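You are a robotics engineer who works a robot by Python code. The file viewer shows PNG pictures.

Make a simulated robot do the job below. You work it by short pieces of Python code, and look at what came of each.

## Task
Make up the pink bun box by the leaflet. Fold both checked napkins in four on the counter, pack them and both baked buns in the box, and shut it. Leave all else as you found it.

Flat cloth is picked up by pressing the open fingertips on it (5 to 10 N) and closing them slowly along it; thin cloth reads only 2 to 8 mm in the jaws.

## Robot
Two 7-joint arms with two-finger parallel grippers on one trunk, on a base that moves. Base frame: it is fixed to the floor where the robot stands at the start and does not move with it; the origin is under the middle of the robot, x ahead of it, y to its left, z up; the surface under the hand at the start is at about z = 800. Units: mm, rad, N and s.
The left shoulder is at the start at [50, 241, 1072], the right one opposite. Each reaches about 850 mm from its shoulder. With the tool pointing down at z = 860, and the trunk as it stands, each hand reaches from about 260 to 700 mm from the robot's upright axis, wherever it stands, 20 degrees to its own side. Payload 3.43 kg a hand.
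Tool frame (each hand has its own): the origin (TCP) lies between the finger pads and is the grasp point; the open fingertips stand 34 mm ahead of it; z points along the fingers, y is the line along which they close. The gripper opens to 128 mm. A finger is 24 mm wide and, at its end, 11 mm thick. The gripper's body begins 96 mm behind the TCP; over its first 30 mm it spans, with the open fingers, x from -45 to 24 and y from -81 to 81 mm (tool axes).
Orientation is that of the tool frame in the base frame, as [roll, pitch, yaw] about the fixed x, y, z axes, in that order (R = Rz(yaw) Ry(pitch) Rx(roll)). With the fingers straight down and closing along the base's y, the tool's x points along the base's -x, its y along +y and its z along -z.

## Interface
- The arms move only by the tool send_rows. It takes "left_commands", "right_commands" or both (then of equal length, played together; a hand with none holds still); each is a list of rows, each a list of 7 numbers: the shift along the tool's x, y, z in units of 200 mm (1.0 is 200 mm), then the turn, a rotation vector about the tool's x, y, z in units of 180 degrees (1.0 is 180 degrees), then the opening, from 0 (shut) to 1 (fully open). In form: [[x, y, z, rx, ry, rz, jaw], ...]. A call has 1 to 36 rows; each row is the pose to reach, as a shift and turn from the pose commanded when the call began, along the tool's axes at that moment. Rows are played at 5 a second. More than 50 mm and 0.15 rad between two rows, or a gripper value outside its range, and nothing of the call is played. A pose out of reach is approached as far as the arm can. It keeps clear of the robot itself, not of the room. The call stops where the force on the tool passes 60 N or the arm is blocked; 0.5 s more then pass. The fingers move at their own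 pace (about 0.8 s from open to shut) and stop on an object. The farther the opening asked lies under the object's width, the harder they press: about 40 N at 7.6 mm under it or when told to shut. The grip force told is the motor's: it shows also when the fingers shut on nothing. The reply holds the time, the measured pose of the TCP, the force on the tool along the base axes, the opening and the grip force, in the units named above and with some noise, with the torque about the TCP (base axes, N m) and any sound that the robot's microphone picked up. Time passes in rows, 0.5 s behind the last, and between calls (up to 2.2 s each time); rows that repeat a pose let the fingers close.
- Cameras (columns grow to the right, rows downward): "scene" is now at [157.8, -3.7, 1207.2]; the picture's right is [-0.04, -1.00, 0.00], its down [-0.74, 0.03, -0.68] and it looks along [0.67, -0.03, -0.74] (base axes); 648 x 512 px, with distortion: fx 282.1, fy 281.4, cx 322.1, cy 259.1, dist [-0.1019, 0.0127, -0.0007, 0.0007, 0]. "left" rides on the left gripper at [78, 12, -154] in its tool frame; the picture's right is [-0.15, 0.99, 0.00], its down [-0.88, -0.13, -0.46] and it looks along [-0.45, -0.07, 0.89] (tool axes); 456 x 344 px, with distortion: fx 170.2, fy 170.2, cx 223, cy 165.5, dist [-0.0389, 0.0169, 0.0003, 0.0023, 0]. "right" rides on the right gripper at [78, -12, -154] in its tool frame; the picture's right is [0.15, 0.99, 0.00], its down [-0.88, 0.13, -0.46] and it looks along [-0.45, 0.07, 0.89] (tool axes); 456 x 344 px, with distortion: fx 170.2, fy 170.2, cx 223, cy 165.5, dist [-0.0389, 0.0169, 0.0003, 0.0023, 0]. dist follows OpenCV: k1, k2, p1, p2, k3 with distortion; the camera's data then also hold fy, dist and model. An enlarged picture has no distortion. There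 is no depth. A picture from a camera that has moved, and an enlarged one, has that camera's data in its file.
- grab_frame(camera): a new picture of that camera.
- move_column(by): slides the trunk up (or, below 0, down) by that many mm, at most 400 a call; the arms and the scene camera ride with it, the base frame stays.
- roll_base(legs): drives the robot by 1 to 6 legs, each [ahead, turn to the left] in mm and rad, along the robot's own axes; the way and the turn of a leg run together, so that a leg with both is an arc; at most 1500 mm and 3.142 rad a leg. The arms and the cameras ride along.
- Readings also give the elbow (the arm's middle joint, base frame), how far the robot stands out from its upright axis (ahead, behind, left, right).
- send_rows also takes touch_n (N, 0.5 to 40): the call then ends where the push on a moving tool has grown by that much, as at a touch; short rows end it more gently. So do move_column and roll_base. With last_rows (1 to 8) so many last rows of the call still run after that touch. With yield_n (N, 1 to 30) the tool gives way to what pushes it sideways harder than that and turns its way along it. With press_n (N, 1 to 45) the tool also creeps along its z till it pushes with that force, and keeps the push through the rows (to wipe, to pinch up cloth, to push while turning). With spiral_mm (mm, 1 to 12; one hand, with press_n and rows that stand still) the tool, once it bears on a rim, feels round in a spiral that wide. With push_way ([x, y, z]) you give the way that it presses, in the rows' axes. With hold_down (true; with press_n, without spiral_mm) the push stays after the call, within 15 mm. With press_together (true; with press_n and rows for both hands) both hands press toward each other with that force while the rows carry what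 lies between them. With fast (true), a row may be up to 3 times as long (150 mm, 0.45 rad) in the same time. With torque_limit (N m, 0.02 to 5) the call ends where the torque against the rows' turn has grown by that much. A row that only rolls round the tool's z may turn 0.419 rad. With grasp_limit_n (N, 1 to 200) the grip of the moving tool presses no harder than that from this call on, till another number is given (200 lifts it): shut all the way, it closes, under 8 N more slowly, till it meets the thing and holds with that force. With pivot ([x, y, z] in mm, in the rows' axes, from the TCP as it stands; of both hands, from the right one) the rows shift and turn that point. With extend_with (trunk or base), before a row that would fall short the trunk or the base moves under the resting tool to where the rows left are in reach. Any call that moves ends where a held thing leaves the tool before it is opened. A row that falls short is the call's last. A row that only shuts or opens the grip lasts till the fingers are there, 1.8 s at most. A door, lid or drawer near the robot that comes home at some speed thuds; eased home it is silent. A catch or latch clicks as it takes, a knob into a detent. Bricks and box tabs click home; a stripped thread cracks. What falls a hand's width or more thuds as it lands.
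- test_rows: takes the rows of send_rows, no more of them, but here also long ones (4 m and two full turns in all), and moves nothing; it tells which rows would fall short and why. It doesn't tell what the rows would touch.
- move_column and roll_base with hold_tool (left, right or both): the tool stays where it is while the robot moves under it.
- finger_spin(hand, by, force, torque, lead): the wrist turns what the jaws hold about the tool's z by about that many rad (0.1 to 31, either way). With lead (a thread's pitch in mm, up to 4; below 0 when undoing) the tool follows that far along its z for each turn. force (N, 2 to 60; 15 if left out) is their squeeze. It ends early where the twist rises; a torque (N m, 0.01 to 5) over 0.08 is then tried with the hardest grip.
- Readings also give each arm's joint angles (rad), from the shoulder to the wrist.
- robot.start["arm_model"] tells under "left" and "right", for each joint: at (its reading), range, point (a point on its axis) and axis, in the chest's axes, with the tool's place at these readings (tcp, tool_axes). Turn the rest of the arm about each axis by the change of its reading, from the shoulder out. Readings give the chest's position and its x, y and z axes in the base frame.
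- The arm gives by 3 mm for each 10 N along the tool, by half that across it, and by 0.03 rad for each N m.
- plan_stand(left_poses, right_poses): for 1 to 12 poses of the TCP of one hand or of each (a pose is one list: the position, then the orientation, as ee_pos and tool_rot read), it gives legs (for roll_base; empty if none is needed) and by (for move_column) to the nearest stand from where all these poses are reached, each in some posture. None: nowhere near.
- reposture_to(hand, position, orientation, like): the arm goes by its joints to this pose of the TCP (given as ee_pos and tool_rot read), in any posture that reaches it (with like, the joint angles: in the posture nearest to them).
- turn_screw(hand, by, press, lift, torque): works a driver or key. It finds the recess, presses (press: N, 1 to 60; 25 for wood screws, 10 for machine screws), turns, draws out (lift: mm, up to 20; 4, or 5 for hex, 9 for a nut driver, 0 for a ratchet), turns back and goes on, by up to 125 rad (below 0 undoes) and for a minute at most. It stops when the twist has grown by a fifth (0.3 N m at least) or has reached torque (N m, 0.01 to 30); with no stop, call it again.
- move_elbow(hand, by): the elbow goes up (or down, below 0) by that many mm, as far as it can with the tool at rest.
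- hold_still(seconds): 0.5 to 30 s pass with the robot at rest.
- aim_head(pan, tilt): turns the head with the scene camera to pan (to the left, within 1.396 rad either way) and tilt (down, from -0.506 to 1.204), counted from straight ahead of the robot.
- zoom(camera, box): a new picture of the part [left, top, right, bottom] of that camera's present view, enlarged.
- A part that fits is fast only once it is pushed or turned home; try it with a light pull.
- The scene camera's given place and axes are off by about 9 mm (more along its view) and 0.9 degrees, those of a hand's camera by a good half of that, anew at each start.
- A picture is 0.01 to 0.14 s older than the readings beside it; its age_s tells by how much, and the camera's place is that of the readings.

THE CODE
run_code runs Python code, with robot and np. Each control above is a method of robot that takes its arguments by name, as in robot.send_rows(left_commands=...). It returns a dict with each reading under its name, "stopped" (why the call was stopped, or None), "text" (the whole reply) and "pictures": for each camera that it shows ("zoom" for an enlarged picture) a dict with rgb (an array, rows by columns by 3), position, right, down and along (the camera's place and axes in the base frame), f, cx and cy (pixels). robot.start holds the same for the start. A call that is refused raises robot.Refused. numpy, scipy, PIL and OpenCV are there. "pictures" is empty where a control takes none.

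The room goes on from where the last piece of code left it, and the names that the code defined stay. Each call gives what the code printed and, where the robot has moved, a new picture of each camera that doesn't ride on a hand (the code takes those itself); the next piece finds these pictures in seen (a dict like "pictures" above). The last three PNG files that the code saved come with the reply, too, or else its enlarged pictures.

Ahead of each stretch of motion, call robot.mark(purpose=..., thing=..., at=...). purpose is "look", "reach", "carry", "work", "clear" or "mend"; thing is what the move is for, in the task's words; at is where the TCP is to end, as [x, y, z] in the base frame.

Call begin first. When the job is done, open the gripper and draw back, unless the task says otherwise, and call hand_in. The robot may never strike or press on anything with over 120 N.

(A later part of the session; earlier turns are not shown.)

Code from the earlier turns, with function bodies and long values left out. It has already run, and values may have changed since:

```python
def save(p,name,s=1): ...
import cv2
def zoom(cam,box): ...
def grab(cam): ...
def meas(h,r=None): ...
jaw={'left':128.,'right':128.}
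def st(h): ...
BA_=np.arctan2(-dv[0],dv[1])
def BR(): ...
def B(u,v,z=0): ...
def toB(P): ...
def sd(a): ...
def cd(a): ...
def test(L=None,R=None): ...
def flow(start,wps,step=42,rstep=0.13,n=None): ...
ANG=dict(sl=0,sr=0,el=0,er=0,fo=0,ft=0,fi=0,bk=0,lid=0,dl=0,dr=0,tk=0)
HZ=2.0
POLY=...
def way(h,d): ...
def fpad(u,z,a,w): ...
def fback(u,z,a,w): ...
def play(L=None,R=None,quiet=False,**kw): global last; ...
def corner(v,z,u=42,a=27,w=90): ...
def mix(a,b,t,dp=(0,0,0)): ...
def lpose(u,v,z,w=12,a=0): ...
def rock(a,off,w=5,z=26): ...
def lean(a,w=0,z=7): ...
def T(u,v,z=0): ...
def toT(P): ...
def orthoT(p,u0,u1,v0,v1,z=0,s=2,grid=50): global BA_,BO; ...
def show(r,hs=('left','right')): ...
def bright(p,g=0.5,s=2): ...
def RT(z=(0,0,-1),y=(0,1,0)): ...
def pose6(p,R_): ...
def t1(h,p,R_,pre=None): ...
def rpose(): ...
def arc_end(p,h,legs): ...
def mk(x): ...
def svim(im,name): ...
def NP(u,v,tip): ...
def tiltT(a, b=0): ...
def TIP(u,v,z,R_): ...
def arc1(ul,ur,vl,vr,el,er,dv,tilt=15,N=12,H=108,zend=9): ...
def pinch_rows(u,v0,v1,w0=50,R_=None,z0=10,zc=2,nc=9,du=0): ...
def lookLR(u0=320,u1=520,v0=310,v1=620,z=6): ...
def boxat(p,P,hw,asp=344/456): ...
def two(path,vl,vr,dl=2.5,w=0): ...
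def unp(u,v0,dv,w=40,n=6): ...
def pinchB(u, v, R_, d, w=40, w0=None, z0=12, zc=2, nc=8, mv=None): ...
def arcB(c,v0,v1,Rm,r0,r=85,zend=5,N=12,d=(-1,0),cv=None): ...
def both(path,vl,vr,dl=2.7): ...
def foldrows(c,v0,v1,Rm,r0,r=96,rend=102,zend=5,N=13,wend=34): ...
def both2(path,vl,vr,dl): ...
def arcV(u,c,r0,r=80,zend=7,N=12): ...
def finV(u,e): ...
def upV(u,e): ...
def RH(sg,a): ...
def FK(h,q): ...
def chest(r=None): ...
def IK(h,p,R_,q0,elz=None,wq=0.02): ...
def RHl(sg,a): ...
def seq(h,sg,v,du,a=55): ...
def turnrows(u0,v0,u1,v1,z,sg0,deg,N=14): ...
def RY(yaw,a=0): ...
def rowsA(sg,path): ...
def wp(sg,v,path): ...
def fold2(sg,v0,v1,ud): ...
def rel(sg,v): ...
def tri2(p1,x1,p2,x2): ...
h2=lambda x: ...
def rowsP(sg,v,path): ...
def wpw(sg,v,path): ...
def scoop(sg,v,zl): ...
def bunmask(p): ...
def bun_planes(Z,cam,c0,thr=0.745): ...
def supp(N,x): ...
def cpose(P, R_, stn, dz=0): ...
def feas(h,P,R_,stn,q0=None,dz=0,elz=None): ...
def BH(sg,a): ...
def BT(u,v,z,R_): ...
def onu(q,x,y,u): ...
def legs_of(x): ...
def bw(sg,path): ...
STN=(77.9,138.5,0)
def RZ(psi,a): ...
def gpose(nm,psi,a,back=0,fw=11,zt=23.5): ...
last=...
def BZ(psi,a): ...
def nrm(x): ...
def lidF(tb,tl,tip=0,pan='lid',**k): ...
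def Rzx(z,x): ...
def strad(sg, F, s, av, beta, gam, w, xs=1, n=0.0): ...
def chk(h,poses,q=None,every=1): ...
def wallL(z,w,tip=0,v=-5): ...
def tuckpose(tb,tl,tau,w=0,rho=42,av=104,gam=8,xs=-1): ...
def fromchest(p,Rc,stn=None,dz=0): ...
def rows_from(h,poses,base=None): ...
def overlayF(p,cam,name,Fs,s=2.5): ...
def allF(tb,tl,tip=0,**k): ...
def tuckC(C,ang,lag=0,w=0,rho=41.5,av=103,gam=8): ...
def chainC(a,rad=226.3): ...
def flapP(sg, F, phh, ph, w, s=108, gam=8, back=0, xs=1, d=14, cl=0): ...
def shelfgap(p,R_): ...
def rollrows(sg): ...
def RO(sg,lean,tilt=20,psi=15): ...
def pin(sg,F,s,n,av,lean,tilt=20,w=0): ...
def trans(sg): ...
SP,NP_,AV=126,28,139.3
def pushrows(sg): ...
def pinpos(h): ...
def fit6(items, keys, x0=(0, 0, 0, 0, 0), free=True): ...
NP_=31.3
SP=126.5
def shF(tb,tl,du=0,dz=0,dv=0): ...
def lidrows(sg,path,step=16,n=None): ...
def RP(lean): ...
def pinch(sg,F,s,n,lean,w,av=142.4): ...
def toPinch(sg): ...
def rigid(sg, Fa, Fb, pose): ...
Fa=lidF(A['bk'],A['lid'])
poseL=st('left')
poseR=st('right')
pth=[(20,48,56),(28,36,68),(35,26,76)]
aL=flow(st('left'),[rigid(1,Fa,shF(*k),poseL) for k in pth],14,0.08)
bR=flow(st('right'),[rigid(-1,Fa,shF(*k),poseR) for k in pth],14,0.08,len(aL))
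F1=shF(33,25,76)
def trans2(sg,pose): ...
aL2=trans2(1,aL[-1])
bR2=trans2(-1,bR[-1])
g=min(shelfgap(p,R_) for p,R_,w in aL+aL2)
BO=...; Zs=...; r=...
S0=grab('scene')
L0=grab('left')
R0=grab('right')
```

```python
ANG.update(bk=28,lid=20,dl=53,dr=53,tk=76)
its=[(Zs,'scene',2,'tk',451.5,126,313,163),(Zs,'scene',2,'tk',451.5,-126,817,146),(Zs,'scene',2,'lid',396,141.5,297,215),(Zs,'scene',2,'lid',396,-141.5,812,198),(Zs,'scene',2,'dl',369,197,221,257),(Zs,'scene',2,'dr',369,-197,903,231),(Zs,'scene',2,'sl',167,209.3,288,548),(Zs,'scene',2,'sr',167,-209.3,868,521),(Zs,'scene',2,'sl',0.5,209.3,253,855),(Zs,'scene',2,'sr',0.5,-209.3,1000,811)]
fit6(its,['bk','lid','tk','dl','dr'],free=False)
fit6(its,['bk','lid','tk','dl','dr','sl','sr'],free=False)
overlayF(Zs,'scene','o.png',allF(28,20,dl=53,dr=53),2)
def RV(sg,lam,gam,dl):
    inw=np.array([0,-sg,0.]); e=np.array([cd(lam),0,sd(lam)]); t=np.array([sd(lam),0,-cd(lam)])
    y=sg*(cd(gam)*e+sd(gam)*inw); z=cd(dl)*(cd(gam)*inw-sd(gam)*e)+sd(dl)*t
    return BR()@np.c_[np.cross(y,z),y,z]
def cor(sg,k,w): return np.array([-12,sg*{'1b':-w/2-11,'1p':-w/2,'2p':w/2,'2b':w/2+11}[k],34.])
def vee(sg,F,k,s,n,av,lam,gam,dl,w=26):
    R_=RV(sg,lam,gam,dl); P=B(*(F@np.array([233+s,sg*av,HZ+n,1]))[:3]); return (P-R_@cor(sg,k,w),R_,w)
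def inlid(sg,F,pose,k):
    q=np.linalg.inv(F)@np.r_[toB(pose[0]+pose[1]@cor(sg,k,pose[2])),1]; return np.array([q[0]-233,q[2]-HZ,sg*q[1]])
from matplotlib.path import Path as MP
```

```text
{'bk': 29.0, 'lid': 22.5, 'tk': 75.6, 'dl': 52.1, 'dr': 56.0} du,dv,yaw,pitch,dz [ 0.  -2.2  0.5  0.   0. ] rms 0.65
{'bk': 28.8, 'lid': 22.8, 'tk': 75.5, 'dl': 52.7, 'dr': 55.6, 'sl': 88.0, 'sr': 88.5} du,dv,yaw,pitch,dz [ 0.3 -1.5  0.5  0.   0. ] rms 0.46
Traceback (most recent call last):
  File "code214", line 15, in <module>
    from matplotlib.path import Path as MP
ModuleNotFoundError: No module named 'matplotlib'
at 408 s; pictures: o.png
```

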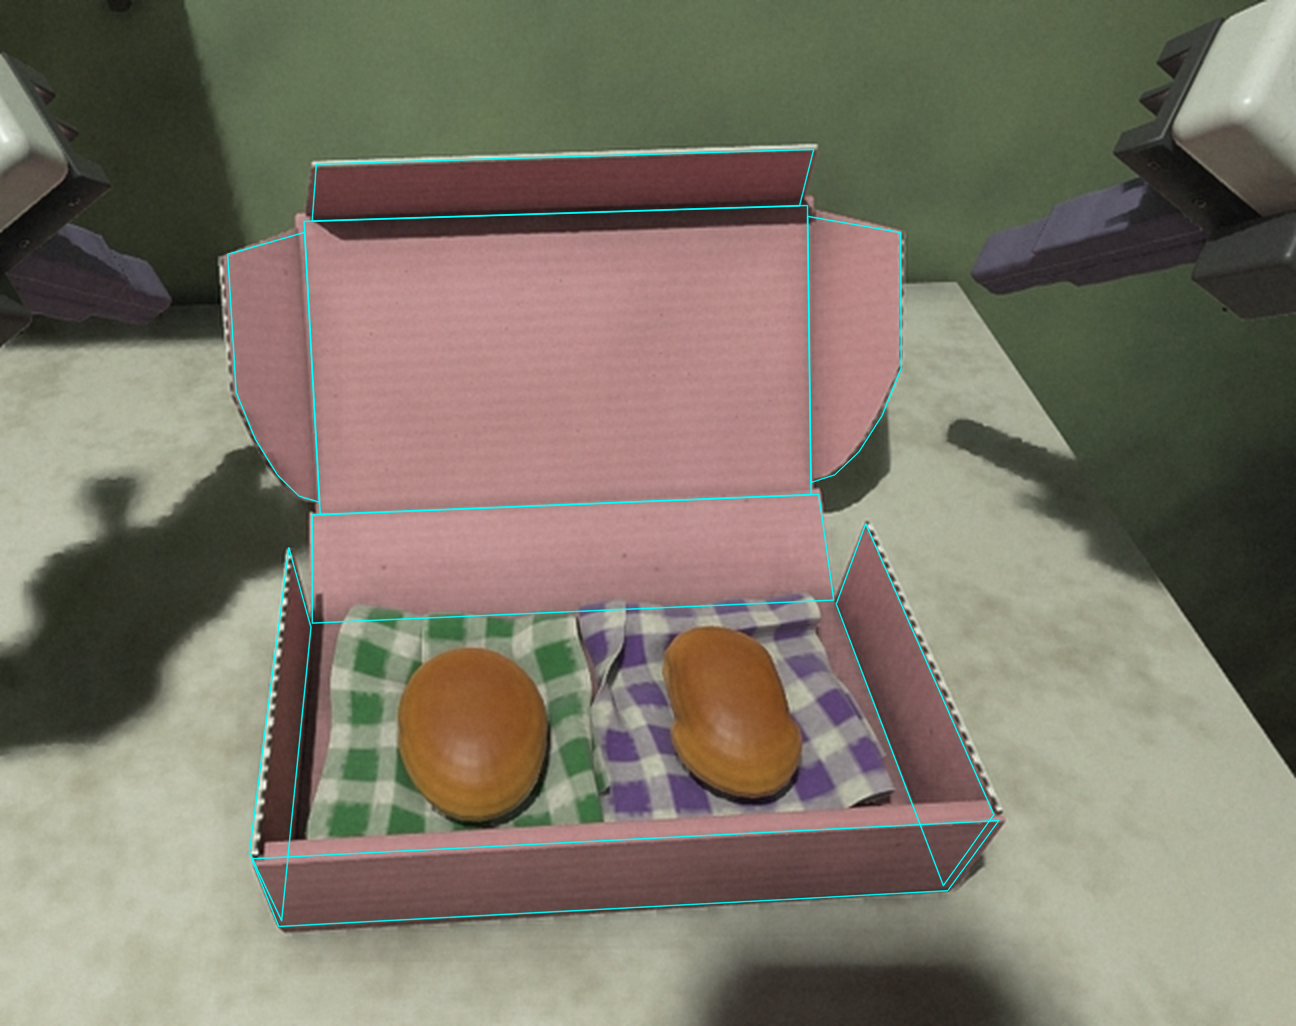

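```python
BO=B(0.3,-1.5,0); BA_=BA_+np.radians(0.5); ANG.update(bk=29,lid=22.7,dl=53,dr=55.5,tk=75.5,sl=88,sr=88.5)
def ppts(pan,st_=2.0):
    P=np.array(POLY[pan],np.float32); lo,hi=P.min(0),P.max(0)
    g=[(a,b) for a in np.arange(lo[0],hi[0],st_) for b in np.arange(lo[1],hi[1],st_) if abs(b)>100 and cv2.pointPolygonTest(P.reshape(-1,1,2),(float(a),float(b)),False)>=0]
    for a,b in zip(P,np.roll(P,-1,0)):
        g+=[tuple(a+(b-a)*t) for t in np.linspace(0,1,int(np.linalg.norm(b-a)/1.5)+2)]
    g=np.array(g); return np.c_[g,np.full(len(g),HZ),np.ones(len(g))]
PP={k:ppts(k) for k in('sl','sr','fo','bk','lid','dl','dr','tk')}
def gaps(sg,pose,Fs):
    p,R_,w=pose; out={}
    for k in (('sl','dl') if sg>0 else ('sr','dr'))+('lid','tk','fo'):
        W=(PP[k]@Fs[k].T)[:,:3]@BR().T+BO; Q=(W-p)@R_
        for f,s_ in(('1',-sg),('2',sg)):
            y=Q[:,1]*s_-w/2; d=34-Q[:,2]
            D=np.c_[np.abs(Q[:,0])-12-0.03*np.clip(d,0,130),np.maximum(-y,y-11-0.15*np.clip(d,0,130)),np.maximum(-d,d-130)]
            sdist=np.linalg.norm(np.maximum(D,0),axis=1)+np.minimum(D.max(1),0)
            out[f+k]=sdist.min()-1.5
    return {k:round(float(v),1) for k,v in out.items() if v<9}
W_=26; S1=130; N1=29; AV1=138.3
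def stageA(sg,tb,tl,lam,gam,dl,du=0,dz=0,dv=0,av=None): return vee(sg,shF(tb,tl,du,dz,dv),'1b',S1,N1,av or AV1,lam,gam,dl)
def pushk(sg,ph,tb,tl,lam=45,gam=-12,dl=50,cl=0): return vee(sg,lidF(tb,tl),'1b',S1,N1*sd(ph)-cl*cd(ph),141.5+N1*cd(ph)+cl*sd(ph),lam,gam,dl)
for sg,h in((1,'left'),(-1,'right')):
    rows=flow(st(h),[vee(sg,lidF(29,22.7),'1b',S1-2,28,200,45,-12,52),pushk(sg,55,29,22.7,cl=9)],20,0.13)
    print(h,len(rows)); q=chk(h,rows,every=4)
    print([gaps(sg,r,allF(29,22.7)) for r in rows], [round(shelfgap(r[0],r[1])) for r in rows] if sg>0 else '')
    for ph in(55,70,85,96):
        r=pushk(sg,ph,29,22.7,cl=1.5); print(ph,gaps(sg,r,allF(29,22.7,dl=ph,dr=ph)),round(shelfgap(r[0],r[1])))
    for tb,tl,lam,gam,dl in[(29,23,45,-12,50),(27,38,45,-12,50),(28,52,45,-12,48),(36,63,46,-12,45),(47,72,50,-12,42),(56,80,55,-10,38),(59,84,58,0,36)]:
        r=stageA(sg,tb,tl,lam,gam,dl); print((tb,tl),gaps(sg,r,allF(tb,tl,dl=96,dr=96)),np.round(inlid(sg,lidF(tb,tl),r,'1p'),1),np.round(inlid(sg,lidF(tb,tl),r,'2p'),1),round(shelfgap(r[0],r[1])))
        q=chk(h,[r],q)
```

```text
left 14
0 tips [253. 210. 162.] wristT [477. 350. 333.] camB [167. 299. 324.] low 149 err 0.0 0.000 [ 2.   0.9 -1.9  2.  -2.1  0.9  1.9]
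4 tips [277. 215. 161.] wristT [516. 396. 329.] camB [198. 352. 290.] low 145 err 0.0 0.000 [ 1.9  0.9 -1.9  1.9 -1.8  0.7  2. ]
8 tips [295. 215. 161.] wristT [540. 433. 307.] camB [209. 382. 240.] low 139 err 0.0 0.000 [ 1.8  1.  -1.8  1.8 -1.6  0.5  2.1]
12 tips [310. 189. 157.] wristT [557. 430. 279.] camB [216. 365. 198.] low 134 err 0.0 0.000 [ 1.7  0.9 -1.8  1.7 -1.4  0.4  2.2]
[{}, {}, {}, {}, {}, {}, {}, {}, {}, {}, {}, {}, {}, {'1dl': 5.7}] [95, 84, 74, 61, 51, 43, 38, 36, 39, 42, 37, 34, 33, 33]
55 {'1dl': 0.0} 33
70 {'1dl': 0.4} 33
85 {'1dl': 0.4} 34
96 {'1dl': 0.4} 35
(29, 23) {'1dl': -0.8} [140.7  27.7 140.6] [165.9  24.6 146. ] 36
0 tips [303. 152. 163.] wristT [551. 395. 283.] camB [210. 329. 202.] low 139 err 0.0 0.000 [ 1.8  0.9 -1.8  1.7 -1.7  0.4  2.5]
(27, 38) {'1dl': -1.1} [140.1  25.3 140.6] [164.   16.6 146. ] 57
0 tips [275. 152. 170.] wristT [524. 394. 291.] camB [183. 329. 210.] low 147 err 0.0 0.000 [ 1.8  0.9 -1.8  1.9 -1.8  0.4  2.6]
(28, 52) {'1dl': -1.2, '2dl': 6.0, '2lid': 6.2} [138.8  22.8 140.6] [159.6   8.2 146. ] 82
0 tips [241. 152. 174.] wristT [492. 401. 290.] camB [152. 332. 209.] low 151 err 0.0 0.000 [ 1.8  1.  -1.8  2.  -1.9  0.4  2.7]
(36, 63) {'1dl': -1.4, '2dl': 3.1, '2lid': 3.1} [136.5  20.4 140.6] [151.8   0.1 146. ] 124
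0 tips [193. 152. 173.] wristT [448. 409. 277.] camB [110. 336. 199.] low 149 err 0.0 0.000 [ 1.7  1.1 -1.7  2.2 -2.   0.4  2.8]
(47, 72) {'1dl': -1.2, '2dl': 5.1, '2lid': 5.1} [133.9  19.  140.6] [143.   -4.8 146. ] 178
0 tips [145. 151. 159.] wristT [400. 418. 243.] camB [ 68. 339. 172.] low 125 err 0.0 0.000 [ 1.5  1.3 -1.6  2.3 -2.3  0.3  3. ]
(56, 80) {'1dl': -1.2, '2dl': 6.2, '2lid': 6.2} [131.7  18.3 140.2] [135.7  -7.  144.7] 218
0 tips [112. 150. 137.] wristT [374. 429. 202.] camB [ 48. 343. 140.] low 90 err 0.0 0.000 [ 1.2  1.3 -1.5  2.4 -2.6  0.2  3. ]
(59, 84) {'1dl': -2.0, '2dl': 6.1, '2lid': 6.1} [131.   18.  138.3] [133.2  -7.9 138.3] 215
0 tips [102. 145. 126.] wristT [387. 434. 210.] camB [ 62. 343. 151.] low 88 err 0.0 0.000 [ 1.9  1.3 -2.2  2.3 -2.5  0.1  2.8]
right 14
0 tips [ 248. -213.  162.] wristT [ 479. -206.  333.] camB [ 160. -300.  324.] low 149 err 0.0 0.000 [ 2.2  1.2 -2.1  2.  -1.8  0.7  1.4]
4 tips [ 265. -222.  161.] wristT [ 514. -256.  330.] camB [ 185. -358.  290.] low 145 err 0.0 0.000 [ 2.1  1.2 -2.   1.8 -1.4  0.7  1.3]
8 tips [ 287. -219.  161.] wristT [ 544. -290.  308.] camB [ 201. -385.  240.] low 139 err 0.0 0.000 [ 1.9  1.2 -1.9  1.6 -0.9  0.6  1.3]
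12 tips [ 310. -189.  157.] wristT [ 569. -284.  279.] camB [ 216. -365.  198.] low 134 err 0.0 0.000 [ 1.8  1.1 -1.9  1.5 -0.7  0.6  1.4]
[{}, {}, {}, {}, {}, {}, {}, {}, {}, {}, {}, {}, {}, {'1dr': 7.8}] 
55 {'1dr': 0.0} 465
70 {'1dr': 0.3} 459
85 {'1dr': 0.3} 452
96 {'1dr': 0.3} 447
(29, 23) {'1dr': -1.2} [140.7  27.7 140.6] [165.9  24.6 146. ] 445
0 tips [ 303. -152.  163.] wristT [ 562. -249.  283.] camB [ 210. -329.  202.] low 139 err 0.0 0.000 [ 1.9  1.1 -1.9  1.6 -0.8  0.5  1.5]
(27, 38) {'1dr': -1.0} [140.1  25.3 140.6] [164.   16.6 146. ] 450
0 tips [ 275. -152.  170.] wristT [ 535. -250.  291.] camB [ 183. -329.  210.] low 147 err 0.0 0.000 [ 1.9  1.1 -2.   1.7 -0.8  0.5  1.6]
(28, 52) {'1dr': -1.0, '2dr': 6.0, '2lid': 6.2} [138.8  22.8 140.6] [159.6   8.2 146. ] 460
0 tips [ 241. -152.  174.] wristT [ 503. -257.  290.] camB [ 152. -332.  209.] low 151 err 0.0 0.000 [ 1.9  1.2 -2.   1.8 -0.8  0.5  1.6]
(36, 63) {'1dr': -1.3, '2dr': 3.1, '2lid': 3.0} [136.5  20.4 140.6] [151.8   0.1 146. ] 478
0 tips [ 193. -152.  173.] wristT [ 459. -267.  277.] camB [ 110. -336.  199.] low 149 err 0.0 0.000 [ 1.9  1.4 -2.   2.  -0.8  0.5  1.5]
(47, 72) {'1dr': -1.2, '2dr': 5.1, '2lid': 5.1} [133.9  19.  140.6] [143.   -4.8 146. ] 503
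0 tips [ 145. -151.  159.] wristT [ 411. -277.  243.] camB [  68. -339.  172.] low 125 err 0.0 0.000 [ 1.9  1.6 -2.   2.1 -0.7  0.4  1.2]
(56, 80) {'1dr': -1.2, '2dr': 6.2, '2lid': 6.2} [131.7  18.3 140.2] [135.7  -7.  144.7] 526
0 tips [ 112. -150.  137.] wristT [ 386. -289.  202.] camB [  48. -343.  140.] low 90 err 0.0 0.000 [ 2.   1.7 -2.2  2.1 -0.3  0.4  0.7]
(59, 84) {'1dr': -2.1, '2dr': 6.1, '2lid': 6.1} [131.   18.  138.3] [133.2  -7.9 138.3] 517
0 tips [ 102. -145.  126.] wristT [ 399. -294.  210.] camB [  62. -343.  151.] low 88 err 0.0 0.000 [ 2.   1.6 -2.2  2.1 -0.5  0.6  0.7]
at 408 s; pictures: none, as the robot has not moved
```

```python
am=robot.start['arm_model']['left']; print(am.keys() if hasattr(am,'keys') else type(am))
try: print([np.round(j['range'],2) for j in am['joints']])
except Exception as e: print(am)
print(np.round(last['left_joint angles'],2),np.round(last['right_joint angles'],2),toT(last['left_elbow']) if 'left_elbow' in last else list(last.keys()))
def track(h,rows,every=3):
    q=None
    for i,(p,R_,w) in enumerate(rows):
        q,e,ea,pts=feas(h,p,R_,STN,q)
        if i%every==0 or i==len(rows)-1 or e>1: print(' ',i,'tips',np.round(toB(p+34*R_[:,2])),'z',np.round(BR().T@R_[:,2],2),'err %.1f'%e,np.round(q,2), round(shelfgap(p,R_)) if h=='left' else '')
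def full(sg,A,Bk,Ck):
    K=[stageA(sg,*a) for a in A]; tb,tl=A[-1][:2]; s,n,av=inlid(sg,lidF(tb,tl),K[-1],'1p')
    K+=[vee(sg,lidF(tb,tl),'1p',s,n,av+0.6,lam,gam,dl) for tb,tl,lam,gam,dl in Bk]; s2,n2,av2=inlid(sg,lidF(*Bk[-1][:2]),K[-1],'2p')
    print('pad corner',np.round([s,n,av],1),'finger 2',np.round([s2,n2,av2],1))
    K+=[vee(sg,lidF(tb,tl),'2p',s2,-1.5,av2,lam,gam,dl) for tb,tl,lam,gam,dl in Ck]
    return K
A_=[(29,23,45,-12,55),(27,38,45,-12,56),(28,52,42,-12,58),(36,63,38,-11,60),(47,72,38,0,60)]
B_=[(56,80,40,14,58),(61,89,44,25,54),(64,99,48,30,50)]
C_=[(66,99,55,48,38),(70,100,65,62,25),(80,100,75,65,15)]
for sg,h in((1,'left'),(-1,'right')):
    K=full(sg,A_,B_,C_)
    for k,a in zip(K,A_+B_+C_): print(a,gaps(sg,k,allF(a[0],a[1],dl=96 if a not in C_ else 89,dr=96 if a not in C_ else 89)))
    track(h,[vee(sg,lidF(29,22.7),'1b',S1-2,28,200,45,-12,55)]+K,1)
```

```text
dict_keys(['at', 'range', 'point', 'axis', 'slides', 'tcp', 'tool_axes'])
{'at': [1.95686, 0.58311, -1.37567, 2.17869, -1.06901, 1.70571, -1.47794], 'range': [[-1.15192, 2.96706], [-0.40143, 2.56563], [-2.56563, 2.56563], [0.03491, 2.51327], [-2.86234, 2.86234], [-2.00713, 2.00713], [-3.00197, 3.00197]], 'point': [[50.0, 176.7, 0.0], [50.0, 241.1, 0.0], [121.9, 292.4, 29.2], [298.3, 395.5, 105.1], [307.1, 300.4, 127.6], [288.6, 99.1, 155.1], [288.6, 99.1, 100.1]], 'axis': [[0.0, -1.0, 0.0], [-0.3766, 0.0, 0.9264], [-0.7733, -0.5506, -0.3143], [0.4683, -0.1619, -0.8686], [0.0909, 0.9867, -0.1349], [0.9958, -0.0917, 0.0003], [-0.0002, 0.0004, 1.0]], 'slides': [False, False, False, False, False, False, False], 'tcp': [288.7, 99.0, -80.9], 'tool_axes': [[-1.0, -0.001, -0.0002], [-0.001, 1.0, -0.0004], [0.0002, -0.0004, -1.0]]}
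[ 2.   0.9 -1.9  2.  -2.1  0.9  1.9] [ 2.2  1.2 -2.1  2.  -1.8  0.8  1.4] [320.7 602.7 368. ]
pad corner [131.7  18.1 138.3] finger 2 [122.2  -2.3 125.9]
(29, 23, 45, -12, 55) {'1dl': -0.9}
(27, 38, 45, -12, 56) {'1dl': -1.1}
(28, 52, 42, -12, 58) {'1dl': -1.2, '2dl': 4.8, '2lid': 5.0}
(36, 63, 38, -11, 60) {'1dl': -1.3, '2dl': 3.3, '2lid': 3.3}
(47, 72, 38, 0, 60) {'1dl': -2.0, '2dl': 4.9, '2lid': 4.9}
(56, 80, 40, 14, 58) {'1dl': -1.5, '2dl': 6.9, '2lid': 5.5}
(61, 89, 44, 25, 54) {'1dl': -1.4, '2dl': 5.9, '2lid': 3.1}
(64, 99, 48, 30, 50) {'1sl': 5.4, '1dl': -1.4, '2dl': 2.5, '1lid': 8.5, '2lid': 0.8}
(66, 99, 55, 48, 38) {'1sl': 7.5, '1dl': 2.2, '2dl': 6.3, '2lid': 0.1}
(70, 100, 65, 62, 25) {'1sl': 5.9, '1dl': 5.7, '2lid': 0.1}
(80, 100, 75, 65, 15) {'1sl': -0.0, '1dl': 6.3, '2lid': -0.5}
  0 tips [302. 215. 161.] z [ 0.7 -0.6 -0.5] err 0.0 [ 1.8  1.  -1.8  1.8 -1.6  0.5  2.4] 34
  1 tips [302. 153. 163.] z [ 0.7 -0.6 -0.5] err 0.0 [ 1.8  0.8 -1.8  1.8 -1.9  0.5  2.7] 40
  2 tips [275. 153. 171.] z [ 0.7 -0.6 -0.5] err 0.0 [ 1.8  0.9 -1.7  1.9 -1.9  0.6  2.8] 57
  3 tips [240. 153. 174.] z [ 0.7 -0.5 -0.6] err 0.0 [ 1.8  0.9 -1.7  2.  -1.9  0.7  2.9] 77
  4 tips [193. 153. 171.] z [ 0.6 -0.5 -0.6] err 0.0 [ 1.9  1.  -1.7  2.1 -1.9  0.8  3. ] 113
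  5 tips [147. 149. 158.] z [ 0.5 -0.5 -0.7] err 0.0 [ 1.9  1.  -1.7  2.2 -1.8  0.9  2.8] 143
  6 tips [114. 146. 138.] z [ 0.5 -0.5 -0.7] err 0.0 [ 1.9  1.  -1.7  2.3 -1.7  0.9  2.5] 168
  7 tips [ 94. 142. 113.] z [ 0.4 -0.5 -0.8] err 0.0 [ 1.9  1.  -1.8  2.3 -1.7  0.8  2.3] 190
  8 tips [ 83. 140.  86.] z [ 0.3 -0.6 -0.8] err 0.0 [ 1.8  1.1 -1.8  2.3 -1.7  0.8  2.2] 200
  9 tips [ 84. 141.  85.] z [ 0.2 -0.5 -0.8] err 0.0 [ 1.8  0.9 -1.7  2.1 -1.4  0.9  1.6] 144
  10 tips [ 81. 140.  78.] z [ 0.  -0.4 -0.9] err 0.0 [ 1.8  0.8 -1.7  2.  -1.3  1.1  1.3] 116
  11 tips [ 69. 139.  60.] z [ 0.  -0.4 -0.9] err 0.0 [ 1.8  0.8 -1.7  2.  -1.3  1.1  1.3] 129
pad corner [131.7  18.1 138.3] finger 2 [122.2  -2.3 125.9]
(29, 23, 45, -12, 55) {'1dr': -1.2}
(27, 38, 45, -12, 56) {'1dr': -1.1}
(28, 52, 42, -12, 58) {'1dr': -1.0, '2dr': 4.8, '2lid': 5.0}
(36, 63, 38, -11, 60) {'1dr': -1.4, '2dr': 3.3, '2lid': 3.3}
(47, 72, 38, 0, 60) {'1dr': -2.0, '2dr': 4.9, '2lid': 4.9}
(56, 80, 40, 14, 58) {'1dr': -1.1, '2dr': 6.9, '2lid': 5.6}
(61, 89, 44, 25, 54) {'1dr': -1.4, '2dr': 5.9, '2lid': 3.1}
(64, 99, 48, 30, 50) {'1sr': 5.4, '1dr': -1.2, '2dr': 2.5, '1lid': 8.5, '2lid': 0.8}
(66, 99, 55, 48, 38) {'1sr': 7.7, '1dr': 2.1, '2dr': 6.3, '2lid': 0.1}
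(70, 100, 65, 62, 25) {'1sr': 6.1, '1dr': 5.7, '2lid': 0.1}
(80, 100, 75, 65, 15) {'1sr': 0.1, '1dr': 6.3, '2lid': -0.4}
  0 tips [ 302. -215.  161.] z [ 0.7  0.6 -0.5] err 0.0 [ 1.8  1.1 -1.8  1.5 -0.9  0.6  1.5] 
  1 tips [ 302. -153.  163.] z [ 0.7  0.6 -0.5] err 0.0 [ 1.9  1.1 -1.9  1.6 -1.1  0.5  1.8] 
  2 tips [ 275. -153.  171.] z [ 0.7  0.6 -0.5] err 0.0 [ 2.   1.1 -2.   1.8 -1.2  0.5  1.9] 
  3 tips [ 240. -153.  174.] z [ 0.7  0.5 -0.6] err 0.0 [ 2.1  1.2 -2.   1.9 -1.3  0.6  2.1] 
  4 tips [ 193. -153.  171.] z [ 0.6  0.5 -0.6] err 0.0 [ 2.2  1.3 -2.   2.  -1.4  0.7  2.3] 
  5 tips [ 147. -149.  158.] z [ 0.5  0.5 -0.7] err 0.0 [ 2.2  1.4 -2.   2.1 -1.4  0.8  2.1] 
  6 tips [ 114. -146.  138.] z [ 0.5  0.5 -0.7] err 0.0 [ 2.2  1.4 -2.   2.2 -1.3  0.9  1.8] 
  7 tips [  94. -142.  113.] z [ 0.4  0.5 -0.8] err 0.0 [ 2.1  1.4 -2.   2.2 -1.3  0.9  1.6] 
  8 tips [  83. -140.   86.] z [ 0.3  0.6 -0.8] err 0.0 [ 2.1  1.4 -2.1  2.2 -1.3  0.9  1.4] 
  9 tips [  84. -141.   85.] z [ 0.2  0.5 -0.8] err 0.0 [ 2.1  1.3 -2.   2.  -1.1  1.1  1. ] 
  10 tips [  81. -140.   78.] z [ 0.   0.4 -0.9] err 0.0 [ 2.   1.1 -2.   1.9 -1.1  1.2  0.9] 
  11 tips [  69. -139.   60.] z [ 0.   0.4 -0.9] err 0.0 [ 2.   1.1 -2.   1.9 -1.1  1.2  0.8]
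at 408 s; pictures: none, as the robot has not moved
```

```python
def simslide(path,k,mu,ty,W=2.0,dz=0):
    r=np.hypot(S1,N1); a0=np.degrees(np.arctan2(N1,S1)); g=0.33
    def P(tb,tl): return np.array([63*cd(tb)+r*cd(tb+tl+a0),63*sd(tb)+r*sd(tb+tl+a0)])
    def ik(p):
        c=(p@p-63**2-r*r)/(2*63*r); ph=np.degrees(np.arccos(np.clip(c,-1,1))); tb=np.degrees(np.arctan2(p[1],p[0])-np.arctan2(r*sd(ph),63+r*cd(ph))); return tb,ph-a0
    def grav(tb,tl): gl=g*(0.1*cd(tb+tl)-0.014*sd(tb+tl)); return gl+g*0.063*cd(tb),gl
    gb,gl=grav(29,22.7); sb,sl_=29+gb/k,22.7+gl/k; x=0; out=[]
    pts=[P(*(np.array(a[:2])*(1-t)+np.array(b[:2])*t))+[0,dz] for a,b in zip(path,path[1:]) for t in np.linspace(0,1,20)[1:]]
    for i,p in enumerate(pts):
        for it in range(2000):
            q=p-[x,0]; tb,tl=ik(q); gb,gl=grav(tb,tl)
            Tb=np.clip(k*(tb-sb),-ty,ty)+gb; Tl=np.clip(k*(tl-sl_),-ty,ty)+gl
            h2=63*np.array([cd(tb),sd(tb)]); d=q-h2
            F=np.linalg.solve(np.array([[-q[1],q[0]],[-d[1],d[0]]])/1000,[Tb,Tl])
            if abs(F[0])<=mu*max(W-F[1],0): break
            x+=0.2*np.sign(F[0])
        sb=max(sb,tb-ty/k); sl_=max(sl_,tl-ty/k)
        if i%19==18: out.append('x%.0f(%.0f,%.0f)F%.1f,%.1f'%(x,tb,tl,*F))
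    return ' '.join(out)
pth=[(29,22.7),(27,38),(28,52),(36,63),(47,72),(56,80),(61,89),(64,99)]
for k in(0.003,0.007):
  for mu in(0.3,0.45):
    for ty in(0.15,0.4):
        print(k,mu,ty,simslide(pth,k,mu,ty))
print('2 mm high:',simslide(pth,0.007,0.35,0.4,dz=2))
A_=[(29,22.7,46,-12,55),(27,38,46,-12,56),(28,52,45,-11,59),(36,63,43,-9,61),(47,72,41,0,61)]
KK={}
for sg,h in((1,'left'),(-1,'right')):
    KK[h]=[vee(sg,lidF(29,22.7),'1b',S1-2,28,200,46,-12,55),pushk(sg,55,29,22.7,46,-12,55,cl=9),pushk(sg,75,29,22.7,46,-12,55)]+full(sg,A_,B_,C_)
r=test(flow(st('left'),KK['left'],42,0.14,34),flow(st('right'),KK['right'],42,0.14,34)) if len(flow(st('left'),KK['left'],42,0.14,34))<=36 else test(KK['left'],KK['right'])
track('left',KK['left'],1)
```

```text
0.003 0.3 0.15 x0(27,38)F-0.6,-1.2 x0(28,52)F-0.5,-1.9 x0(36,63)F0.0,-2.0 x0(47,72)F0.5,-1.8 x0(56,80)F0.7,-1.5 x0(61,89)F0.8,-1.2 x0(64,99)F0.8,-0.9
0.003 0.3 0.4 x0(27,38)F-0.6,-1.2 x0(28,52)F-0.5,-1.9 x0(36,63)F0.0,-2.0 x0(47,72)F0.5,-1.8 x0(56,80)F0.8,-1.6 x3(63,87)F1.0,-1.5 x11(75,90)F0.9,-1.2
0.003 0.45 0.15 x0(27,38)F-0.6,-1.2 x0(28,52)F-0.5,-1.9 x0(36,63)F0.0,-2.0 x0(47,72)F0.5,-1.8 x0(56,80)F0.7,-1.5 x0(61,89)F0.8,-1.2 x0(64,99)F0.8,-0.9
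0.003 0.45 0.4 x0(27,38)F-0.6,-1.2 x0(28,52)F-0.5,-1.9 x0(36,63)F0.0,-2.0 x0(47,72)F0.5,-1.8 x0(56,80)F0.8,-1.6 x0(61,89)F1.2,-1.6 x1(65,98)F1.5,-1.4
0.007 0.3 0.15 x0(27,38)F-1.4,-2.9 x0(28,52)F-1.0,-3.6 x0(36,63)F-0.2,-2.5 x0(47,72)F-0.2,-1.3 x0(56,80)F-0.7,-0.7 x0(61,89)F-0.6,-0.7 x0(64,99)F-0.6,-0.8
0.007 0.3 0.4 x0(27,38)F-1.4,-2.9 x0(28,52)F-1.2,-4.5 x0(36,63)F-0.2,-4.7 x0(47,72)F0.8,-4.4 x0(56,80)F1.5,-4.0 x2(63,87)F1.6,-3.4 x5(69,95)F1.4,-2.9
0.007 0.45 0.15 x0(27,38)F-1.4,-2.9 x0(28,52)F-1.0,-3.6 x0(36,63)F-0.2,-2.5 x0(47,72)F-0.2,-1.3 x0(56,80)F-0.7,-0.7 x0(61,89)F-0.6,-0.7 x0(64,99)F-0.6,-0.8
0.007 0.45 0.4 x0(27,38)F-1.4,-2.9 x0(28,52)F-1.2,-4.5 x0(36,63)F-0.2,-4.7 x0(47,72)F0.8,-4.4 x0(56,80)F1.5,-4.0 x0(61,89)F1.7,-3.4 x0(64,99)F1.8,-2.9
2 mm high: x1(29,36)F-1.2,-2.3 x1(30,50)F-1.1,-4.0 x1(38,61)F-0.2,-4.3 x1(49,70)F0.6,-4.0 x1(58,78)F1.2,-3.8 x1(62,87)F1.6,-3.4 x1(65,97)F1.7,-2.9
pad corner [132.3  18.2 138.3] finger 2 [122.8  -2.2 125.9]
pad corner [132.3  18.2 138.3] finger 2 [122.8  -2.2 125.9]
every row is in reach
  0 tips [302. 215. 161.] z [ 0.7 -0.6 -0.5] err 0.0 [ 1.8  1.  -1.8  1.8 -1.6  0.5  2.4] 37
  1 tips [311. 180. 157.] z [ 0.7 -0.6 -0.5] err 0.0 [ 1.8  0.9 -1.8  1.7 -1.8  0.4  2.5] 32
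  2 tips [304. 164. 163.] z [ 0.7 -0.6 -0.5] err 0.0 [ 1.8  0.9 -1.8  1.8 -1.9  0.5  2.7] 37
  3 tips [303. 153. 163.] z [ 0.7 -0.6 -0.5] err 0.0 [ 1.8  0.8 -1.8  1.8 -1.9  0.5  2.7] 42
  4 tips [274. 153. 171.] z [ 0.7 -0.6 -0.5] err 0.0 [ 1.8  0.9 -1.7  1.9 -2.   0.6  2.8] 58
  5 tips [239. 153. 176.] z [ 0.7 -0.5 -0.5] err 0.0 [ 1.8  0.9 -1.7  2.  -2.   0.7  2.9] 81
  6 tips [192. 152. 174.] z [ 0.7 -0.5 -0.6] err 0.0 [ 1.9  1.  -1.7  2.2 -2.   0.8  3. ] 120
  7 tips [147. 149. 159.] z [ 0.6 -0.5 -0.7] err 0.0 [ 1.9  1.  -1.7  2.3 -1.9  0.9  2.9] 151
  8 tips [113. 146. 138.] z [ 0.5 -0.5 -0.7] err 0.0 [ 1.9  1.  -1.7  2.3 -1.7  0.9  2.5] 168
  9 tips [ 93. 142. 113.] z [ 0.4 -0.5 -0.8] err 0.0 [ 1.9  1.  -1.8  2.3 -1.7  0.8  2.3] 191
  10 tips [ 82. 140.  86.] z [ 0.3 -0.6 -0.8] err 0.0 [ 1.8  1.1 -1.8  2.3 -1.7  0.8  2.2] 200
  11 tips [ 83. 141.  85.] z [ 0.2 -0.5 -0.8] err 0.0 [ 1.8  0.9 -1.7  2.1 -1.4  1.   1.6] 145
  12 tips [ 80. 140.  78.] z [ 0.  -0.4 -0.9] err 0.0 [ 1.8  0.8 -1.7  2.  -1.3  1.1  1.3] 117
  13 tips [ 69. 139.  60.] z [ 0.  -0.4 -0.9] err 0.0 [ 1.8  0.8 -1.7  2.  -1.3  1.1  1.3] 130
at 408 s; pictures: scene
```

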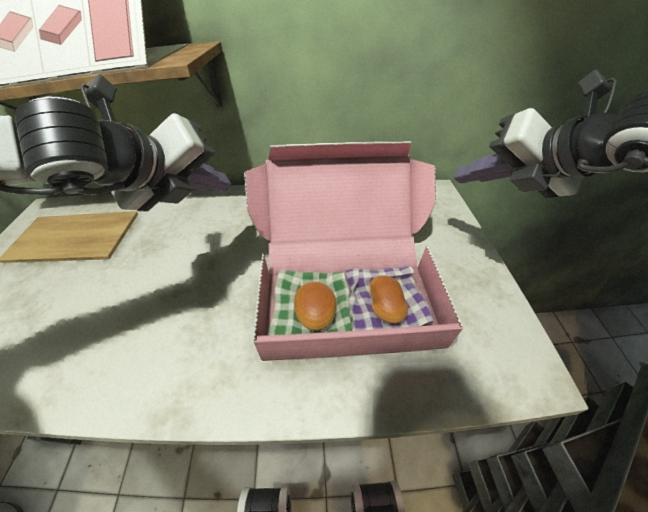

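```python
def pk(sg): return [vee(sg,lidF(29,22.7),'1b',S1-4,30,197,46,-12,55),pushk(sg,55,29,22.7,46,-12,55,cl=9)]
a=flow(st('left'),pk(1),20,0.135); b=flow(st('right'),pk(-1),20,0.135); n=max(len(a),len(b)); a=flow(st('left'),pk(1),20,0.135,n); b=flow(st('right'),pk(-1),20,0.135,n)
def pk2(sg): return [pushk(sg,56,29,22.7,46,-12,55),pushk(sg,70,28.7,24,46,-12,55),pushk(sg,84,28.2,26,46,-12,55),stageA(sg,27.7,28.5,46,-12,55)]
a+=flow(a[-1],pk2(1),6,0.1,8); b+=flow(b[-1],pk2(-1),6,0.1,8)
print(len(a),min(shelfgap(r[0],r[1]) for r in a))
robot.mark(purpose='work',thing='side flaps of the box lid',at=list(map(float,a[-1][0])))
r=play(a,b)
Z1=zoom('scene',[190,110,510,370]); L1=grab('left'); R1=grab('right')
overlayF(Z1,'scene','o.png',allF(27.7,28.5,dl=96,dr=96),2)
svim(np.hstack([overlayF(L1,'left',None,allF(27.7,28.5,dl=96,dr=96),2),overlayF(R1,'right',None,allF(27.7,28.5,dl=96,dr=96),2)]),'h.png')
```

```text
21 31.964225695108468
  [ left off by [-0.1  4.2 -0.5] 0.009 rad]
t 412.8 stopped: None
  left [726.2 129.1 982. ] [124.4  31.   61.2] F [4.1, 10.4, -2.2] T [-0.04, -0.1, -0.45] w 24.9 g 0.1 q [1.77, 0.88, -1.75, 1.82, -1.93, 0.51, 2.74] el [434.0, 540.0, 1112.0]
  right [ 671.8 -217.3  982.7] [-124.7   31.   -78.9] F [1.8, -10.5, 2.5] T [-0.29, 0.46, 0.34] w 24.6 g 0.0 q [1.99, 1.09, -2.05, 1.68, -1.02, 0.42, 1.78] el [209.0, -411.0, 1130.0]
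  > left joints allow a turn about the tool's z of: [6.283, -0.349]
  > right joints allow a turn about the tool's z of: [1.745, -4.887]
at 413 s; pictures: scene, o.png, h.png
```

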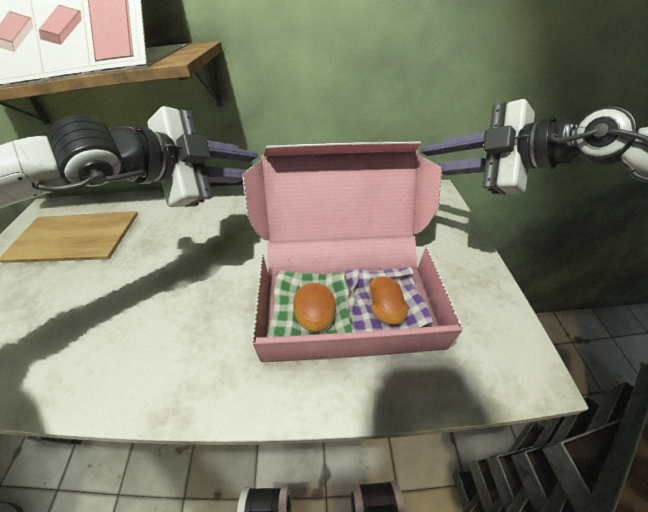

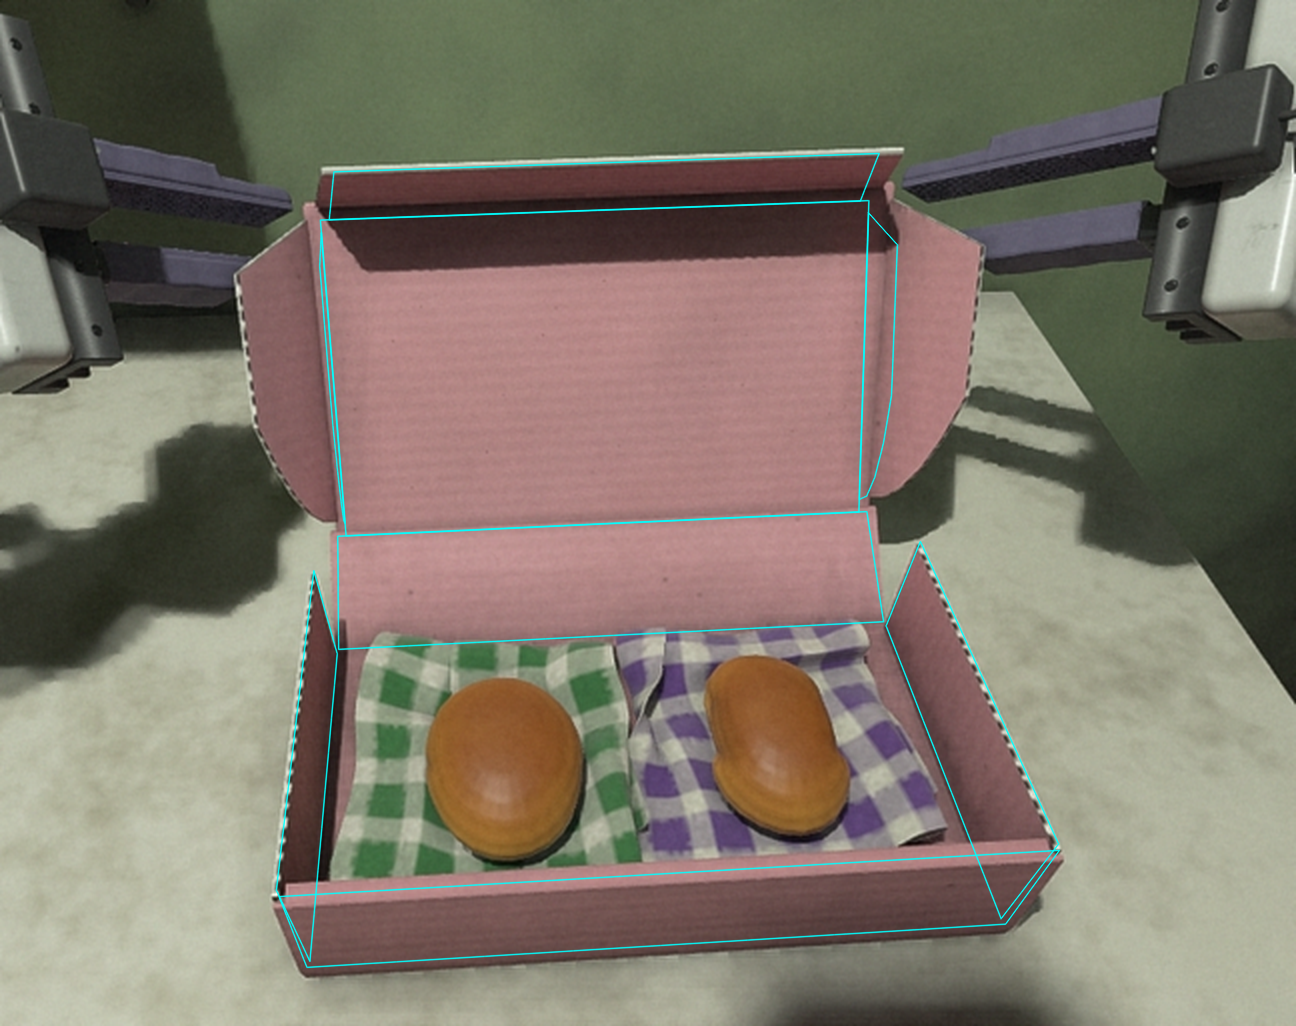

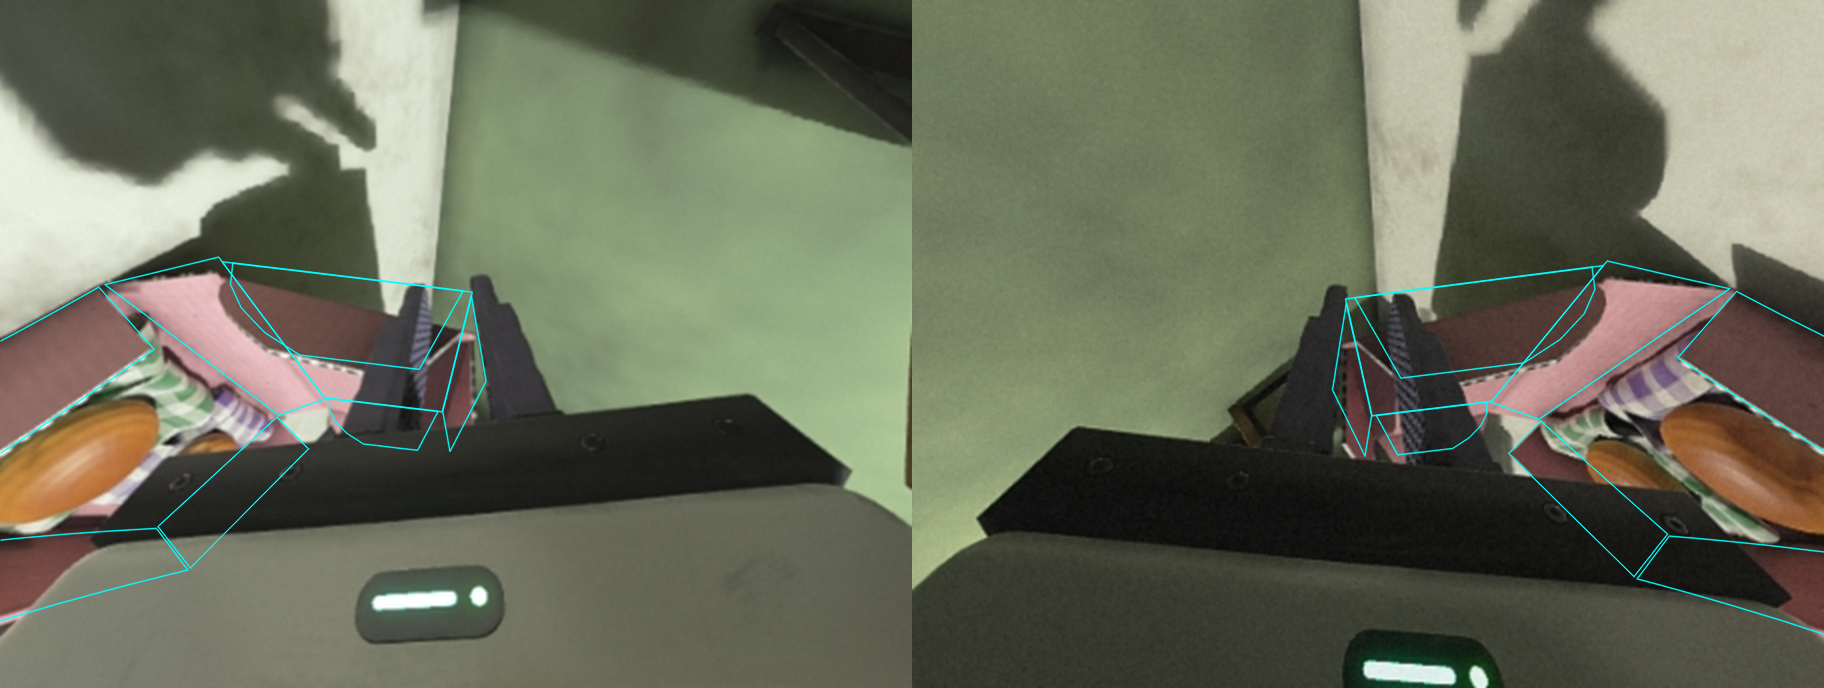

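```python
its=[(Z1,'scene',2,'tk',451.5,126,323,168),(Z1,'scene',2,'tk',451.5,-126,903,149),(Z1,'scene',2,'lid',396,141.5,307,205),(Z1,'scene',2,'lid',396,-141.5,891,184),(Z1,'scene',2,'dl',369,197,237,273),(Z1,'scene',2,'dr',369,-197,983,246),(Z1,'scene',2,'sl',167,209.3,314,572),(Z1,'scene',2,'sr',167,-209.3,921,545),(Z1,'scene',2,'sl',0.5,209.3,274,898),(Z1,'scene',2,'sr',0.5,-209.3,1060,848),(Z1,'scene',2,'bk',233,146,332,533),(Z1,'scene',2,'bk',233,-146,875,508)]
A1,x1,M1=fit6(its,['bk','lid','tk','dl','dr'],free=False)
for sg,h in((1,'left'),(-1,'right')):
    p,R_=meas(h); print(h,inlid(sg,M1@lidF(A1['bk'],A1['lid']),(p,R_,25),'1b'))
WV=47; SV=127; NV=19
def vp(sg,F,n,av,lam,gam,dl,s=None): return vee(sg,F,'1p',s or SV,n,av,lam,gam,dl,WV)
PK=[(53,9.6,172),(53,9.6,164.3),(62,14.3,156.7),(72,18.1,147),(84,18.9,141.6),(95,19,137)]
CP=[(27,38,50,5,70),(28,52,48,5,66),(38,62,46,18,60),(48,71,45,42,54),(56,80,48,56,50),(61,89,54,58,45),(64,99,60,58,40)]
for sg,h in((1,'left'),(-1,'right')):
    K=[]
    for ph,n,av in PK:
        k=vp(sg,lidF(29,23),n,av,51,5,72); K.append(k); print(ph,gaps(sg,k,allF(29,23,dl=ph,dr=ph)))
    for tb,tl,lam,gam,dl in CP:
        k=vp(sg,lidF(tb,tl),NV,141,lam,gam,dl); K.append(k); print((tb,tl),gaps(sg,k,allF(tb,tl,dl=95,dr=95)),np.round(inlid(sg,lidF(tb,tl),k,'2p'),1))
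    track(h,K,1)
for tb,tl in[(27.5,42),(27.5,46),(28,49),(30,55),(33,58),(36,61)]:
    g=np.interp(tb+tl,[65,80,100],[5,5,18]); print((tb,tl),gaps(1,vp(1,lidF(tb,tl),NV,141,48,g,66),allF(tb,tl,dl=95,dr=95)))
```

```text
{'bk': 38.6, 'lid': 24.4, 'tk': 75.5, 'dl': 61.2, 'dr': 62.7} du,dv,yaw,pitch,dz [-2.2  0.2  0.1  0.   0. ] rms 0.56
left [127.6   0.3 142.2]
right [127.8   1.2 141.6]
53 {'1dl': 5.4}
53 {'1dl': -1.9}
62 {'1dl': -2.1}
72 {'1dl': -2.9}
84 {'1dl': -3.0, '2tk': 5.9}
95 {'1dl': -3.1, '2tk': 3.9}
(27, 38) {'1dl': -0.0, '2lid': 8.9, '2tk': 5.9} [172.2   6.9 136.9]
(28, 52) {'1dl': -0.0, '2lid': 4.8, '2tk': 4.9} [166.7  -5.8 136.9]
(38, 62) {'1dl': 0.0} [153.3 -17.2 126.5]
(48, 71) {'1dl': 0.0} [136.6 -14.6 109.6]
(56, 80) {'1dl': -0.0, '1lid': 8.5, '2lid': 5.8} [127.9  -7.3 102. ]
(61, 89) {'1dl': -0.0, '1lid': 7.3, '2lid': 4.3} [124.4  -5.8 101.1]
(64, 99) {'1sl': 6.5, '1dl': -0.0, '1lid': 6.8, '2lid': 3.8} [121.4  -5.3 101.1]
  0 tips [314. 181. 155.] z [ 0.7 -0.3 -0.6] err 0.0 [ 1.9  0.7 -1.8  1.8 -2.   0.8  2.6] 29
  1 tips [314. 174. 155.] z [ 0.7 -0.3 -0.6] err 0.0 [ 1.9  0.7 -1.8  1.8 -2.   0.8  2.7] 29
  2 tips [310. 166. 158.] z [ 0.7 -0.3 -0.6] err 0.0 [ 1.9  0.7 -1.8  1.8 -2.   0.8  2.7] 29
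  3 tips [307. 156. 160.] z [ 0.7 -0.3 -0.6] err 0.0 [ 1.9  0.7 -1.8  1.8 -2.   0.8  2.7] 33
  4 tips [307. 151. 161.] z [ 0.7 -0.3 -0.6] err 0.0 [ 1.9  0.7 -1.8  1.8 -2.   0.8  2.7] 36
  5 tips [307. 146. 161.] z [ 0.7 -0.3 -0.6] err 0.0 [ 1.9  0.7 -1.8  1.8 -2.   0.8  2.7] 39
  6 tips [281. 150. 170.] z [ 0.7 -0.3 -0.6] err 0.0 [ 1.9  0.7 -1.8  1.9 -2.   0.8  2.7] 45
  7 tips [249. 150. 175.] z [ 0.7 -0.4 -0.6] err 0.0 [ 1.9  0.8 -1.8  1.9 -1.9  0.8  2.7] 64
  8 tips [201. 144. 177.] z [ 0.5 -0.5 -0.7] err 0.0 [ 2.   0.9 -1.7  2.  -1.6  0.9  2.3] 92
  9 tips [156. 132. 163.] z [ 0.3 -0.4 -0.8] err 0.0 [ 1.9  0.8 -1.7  1.9 -1.3  1.1  1.8] 87
  10 tips [120. 127. 139.] z [ 0.2 -0.4 -0.9] err 0.0 [ 2.   0.7 -1.7  1.9 -1.3  1.2  1.7] 106
  11 tips [ 99. 126. 115.] z [ 0.2 -0.4 -0.9] err 0.0 [ 1.9  0.8 -1.7  2.  -1.4  1.1  1.7] 130
  12 tips [ 88. 125.  89.] z [ 0.2 -0.4 -0.9] err 0.0 [ 1.9  0.8 -1.7  2.1 -1.5  1.1  1.7] 150
53 {'1dr': 5.4}
53 {'1dr': -1.9}
62 {'1dr': -2.1}
72 {'1dr': -2.9}
84 {'1dr': -2.7, '2tk': 5.9}
95 {'1dr': -3.2, '2tk': 3.9}
(27, 38) {'1dr': -0.2, '2lid': 8.9, '2tk': 5.9} [172.2   6.9 136.9]
(28, 52) {'1dr': -0.2, '2lid': 4.8, '2tk': 4.9} [166.7  -5.8 136.9]
(38, 62) {'1dr': -0.2} [153.3 -17.2 126.5]
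(48, 71) {'1dr': -0.2} [136.6 -14.6 109.6]
(56, 80) {'1dr': -0.2, '1lid': 8.5, '2lid': 5.8} [127.9  -7.3 102. ]
(61, 89) {'1dr': -0.2, '1lid': 7.3, '2lid': 4.3} [124.4  -5.8 101.1]
(64, 99) {'1sr': 6.6, '1dr': -0.2, '1lid': 6.8, '2lid': 3.8} [121.4  -5.3 101.1]
  0 tips [ 314. -181.  155.] z [ 0.7  0.3 -0.6] err 0.0 [ 2.1  0.9 -2.2  1.7 -1.6  0.5  2.1] 
  1 tips [ 314. -174.  155.] z [ 0.7  0.3 -0.6] err 0.0 [ 2.1  0.9 -2.2  1.7 -1.6  0.5  2.2] 
  2 tips [ 310. -166.  158.] z [ 0.7  0.3 -0.6] err 0.0 [ 2.2  0.9 -2.2  1.7 -1.6  0.5  2.2] 
  3 tips [ 307. -156.  160.] z [ 0.7  0.3 -0.6] err 0.0 [ 2.2  0.9 -2.2  1.7 -1.6  0.5  2.3] 
  4 tips [ 307. -151.  161.] z [ 0.7  0.3 -0.6] err 0.0 [ 2.2  0.9 -2.2  1.8 -1.7  0.5  2.3] 
  5 tips [ 307. -146.  161.] z [ 0.7  0.3 -0.6] err 0.0 [ 2.2  0.9 -2.2  1.8 -1.7  0.5  2.3] 
  6 tips [ 281. -150.  170.] z [ 0.7  0.3 -0.6] err 0.0 [ 2.2  1.  -2.2  1.8 -1.6  0.6  2.2] 
  7 tips [ 249. -150.  175.] z [ 0.7  0.4 -0.6] err 0.0 [ 2.2  1.1 -2.1  1.9 -1.5  0.6  2.1] 
  8 tips [ 201. -144.  177.] z [ 0.5  0.5 -0.7] err 0.0 [ 2.2  1.1 -2.1  1.9 -1.2  0.8  1.7] 
  9 tips [ 156. -132.  163.] z [ 0.3  0.4 -0.8] err 0.0 [ 2.2  1.  -2.   1.8 -1.1  1.1  1.3] 
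  10 tips [ 120. -127.  139.] z [ 0.2  0.4 -0.9] err 0.0 [ 2.2  1.  -2.   1.9 -1.1  1.2  1.2] 
  11 tips [  99. -126.  115.] z [ 0.2  0.4 -0.9] err 0.0 [ 2.2  1.1 -2.   2.  -1.2  1.1  1.2] 
  12 tips [  88. -125.   89.] z [ 0.2  0.4 -0.9] err 0.0 [ 2.2  1.2 -2.1  2.1 -1.2  1.   1.1] 
(27.5, 42) {'1dl': -0.1, '2lid': 5.7, '2tk': 5.4}
(27.5, 46) {'1dl': -0.1, '2lid': 4.9, '2tk': 4.9}
(28, 49) {'1dl': -0.1, '2lid': 4.7, '2tk': 4.7}
(30, 55) {'1dl': -0.0, '2lid': 5.2, '2tk': 5.2}
(33, 58) {'1dl': 0.0, '2lid': 6.1, '2tk': 6.1}
(36, 61) {'1dl': 0.0, '2lid': 7.3, '2tk': 7.3}
at 413 s; pictures: none, as the robot has not moved
```

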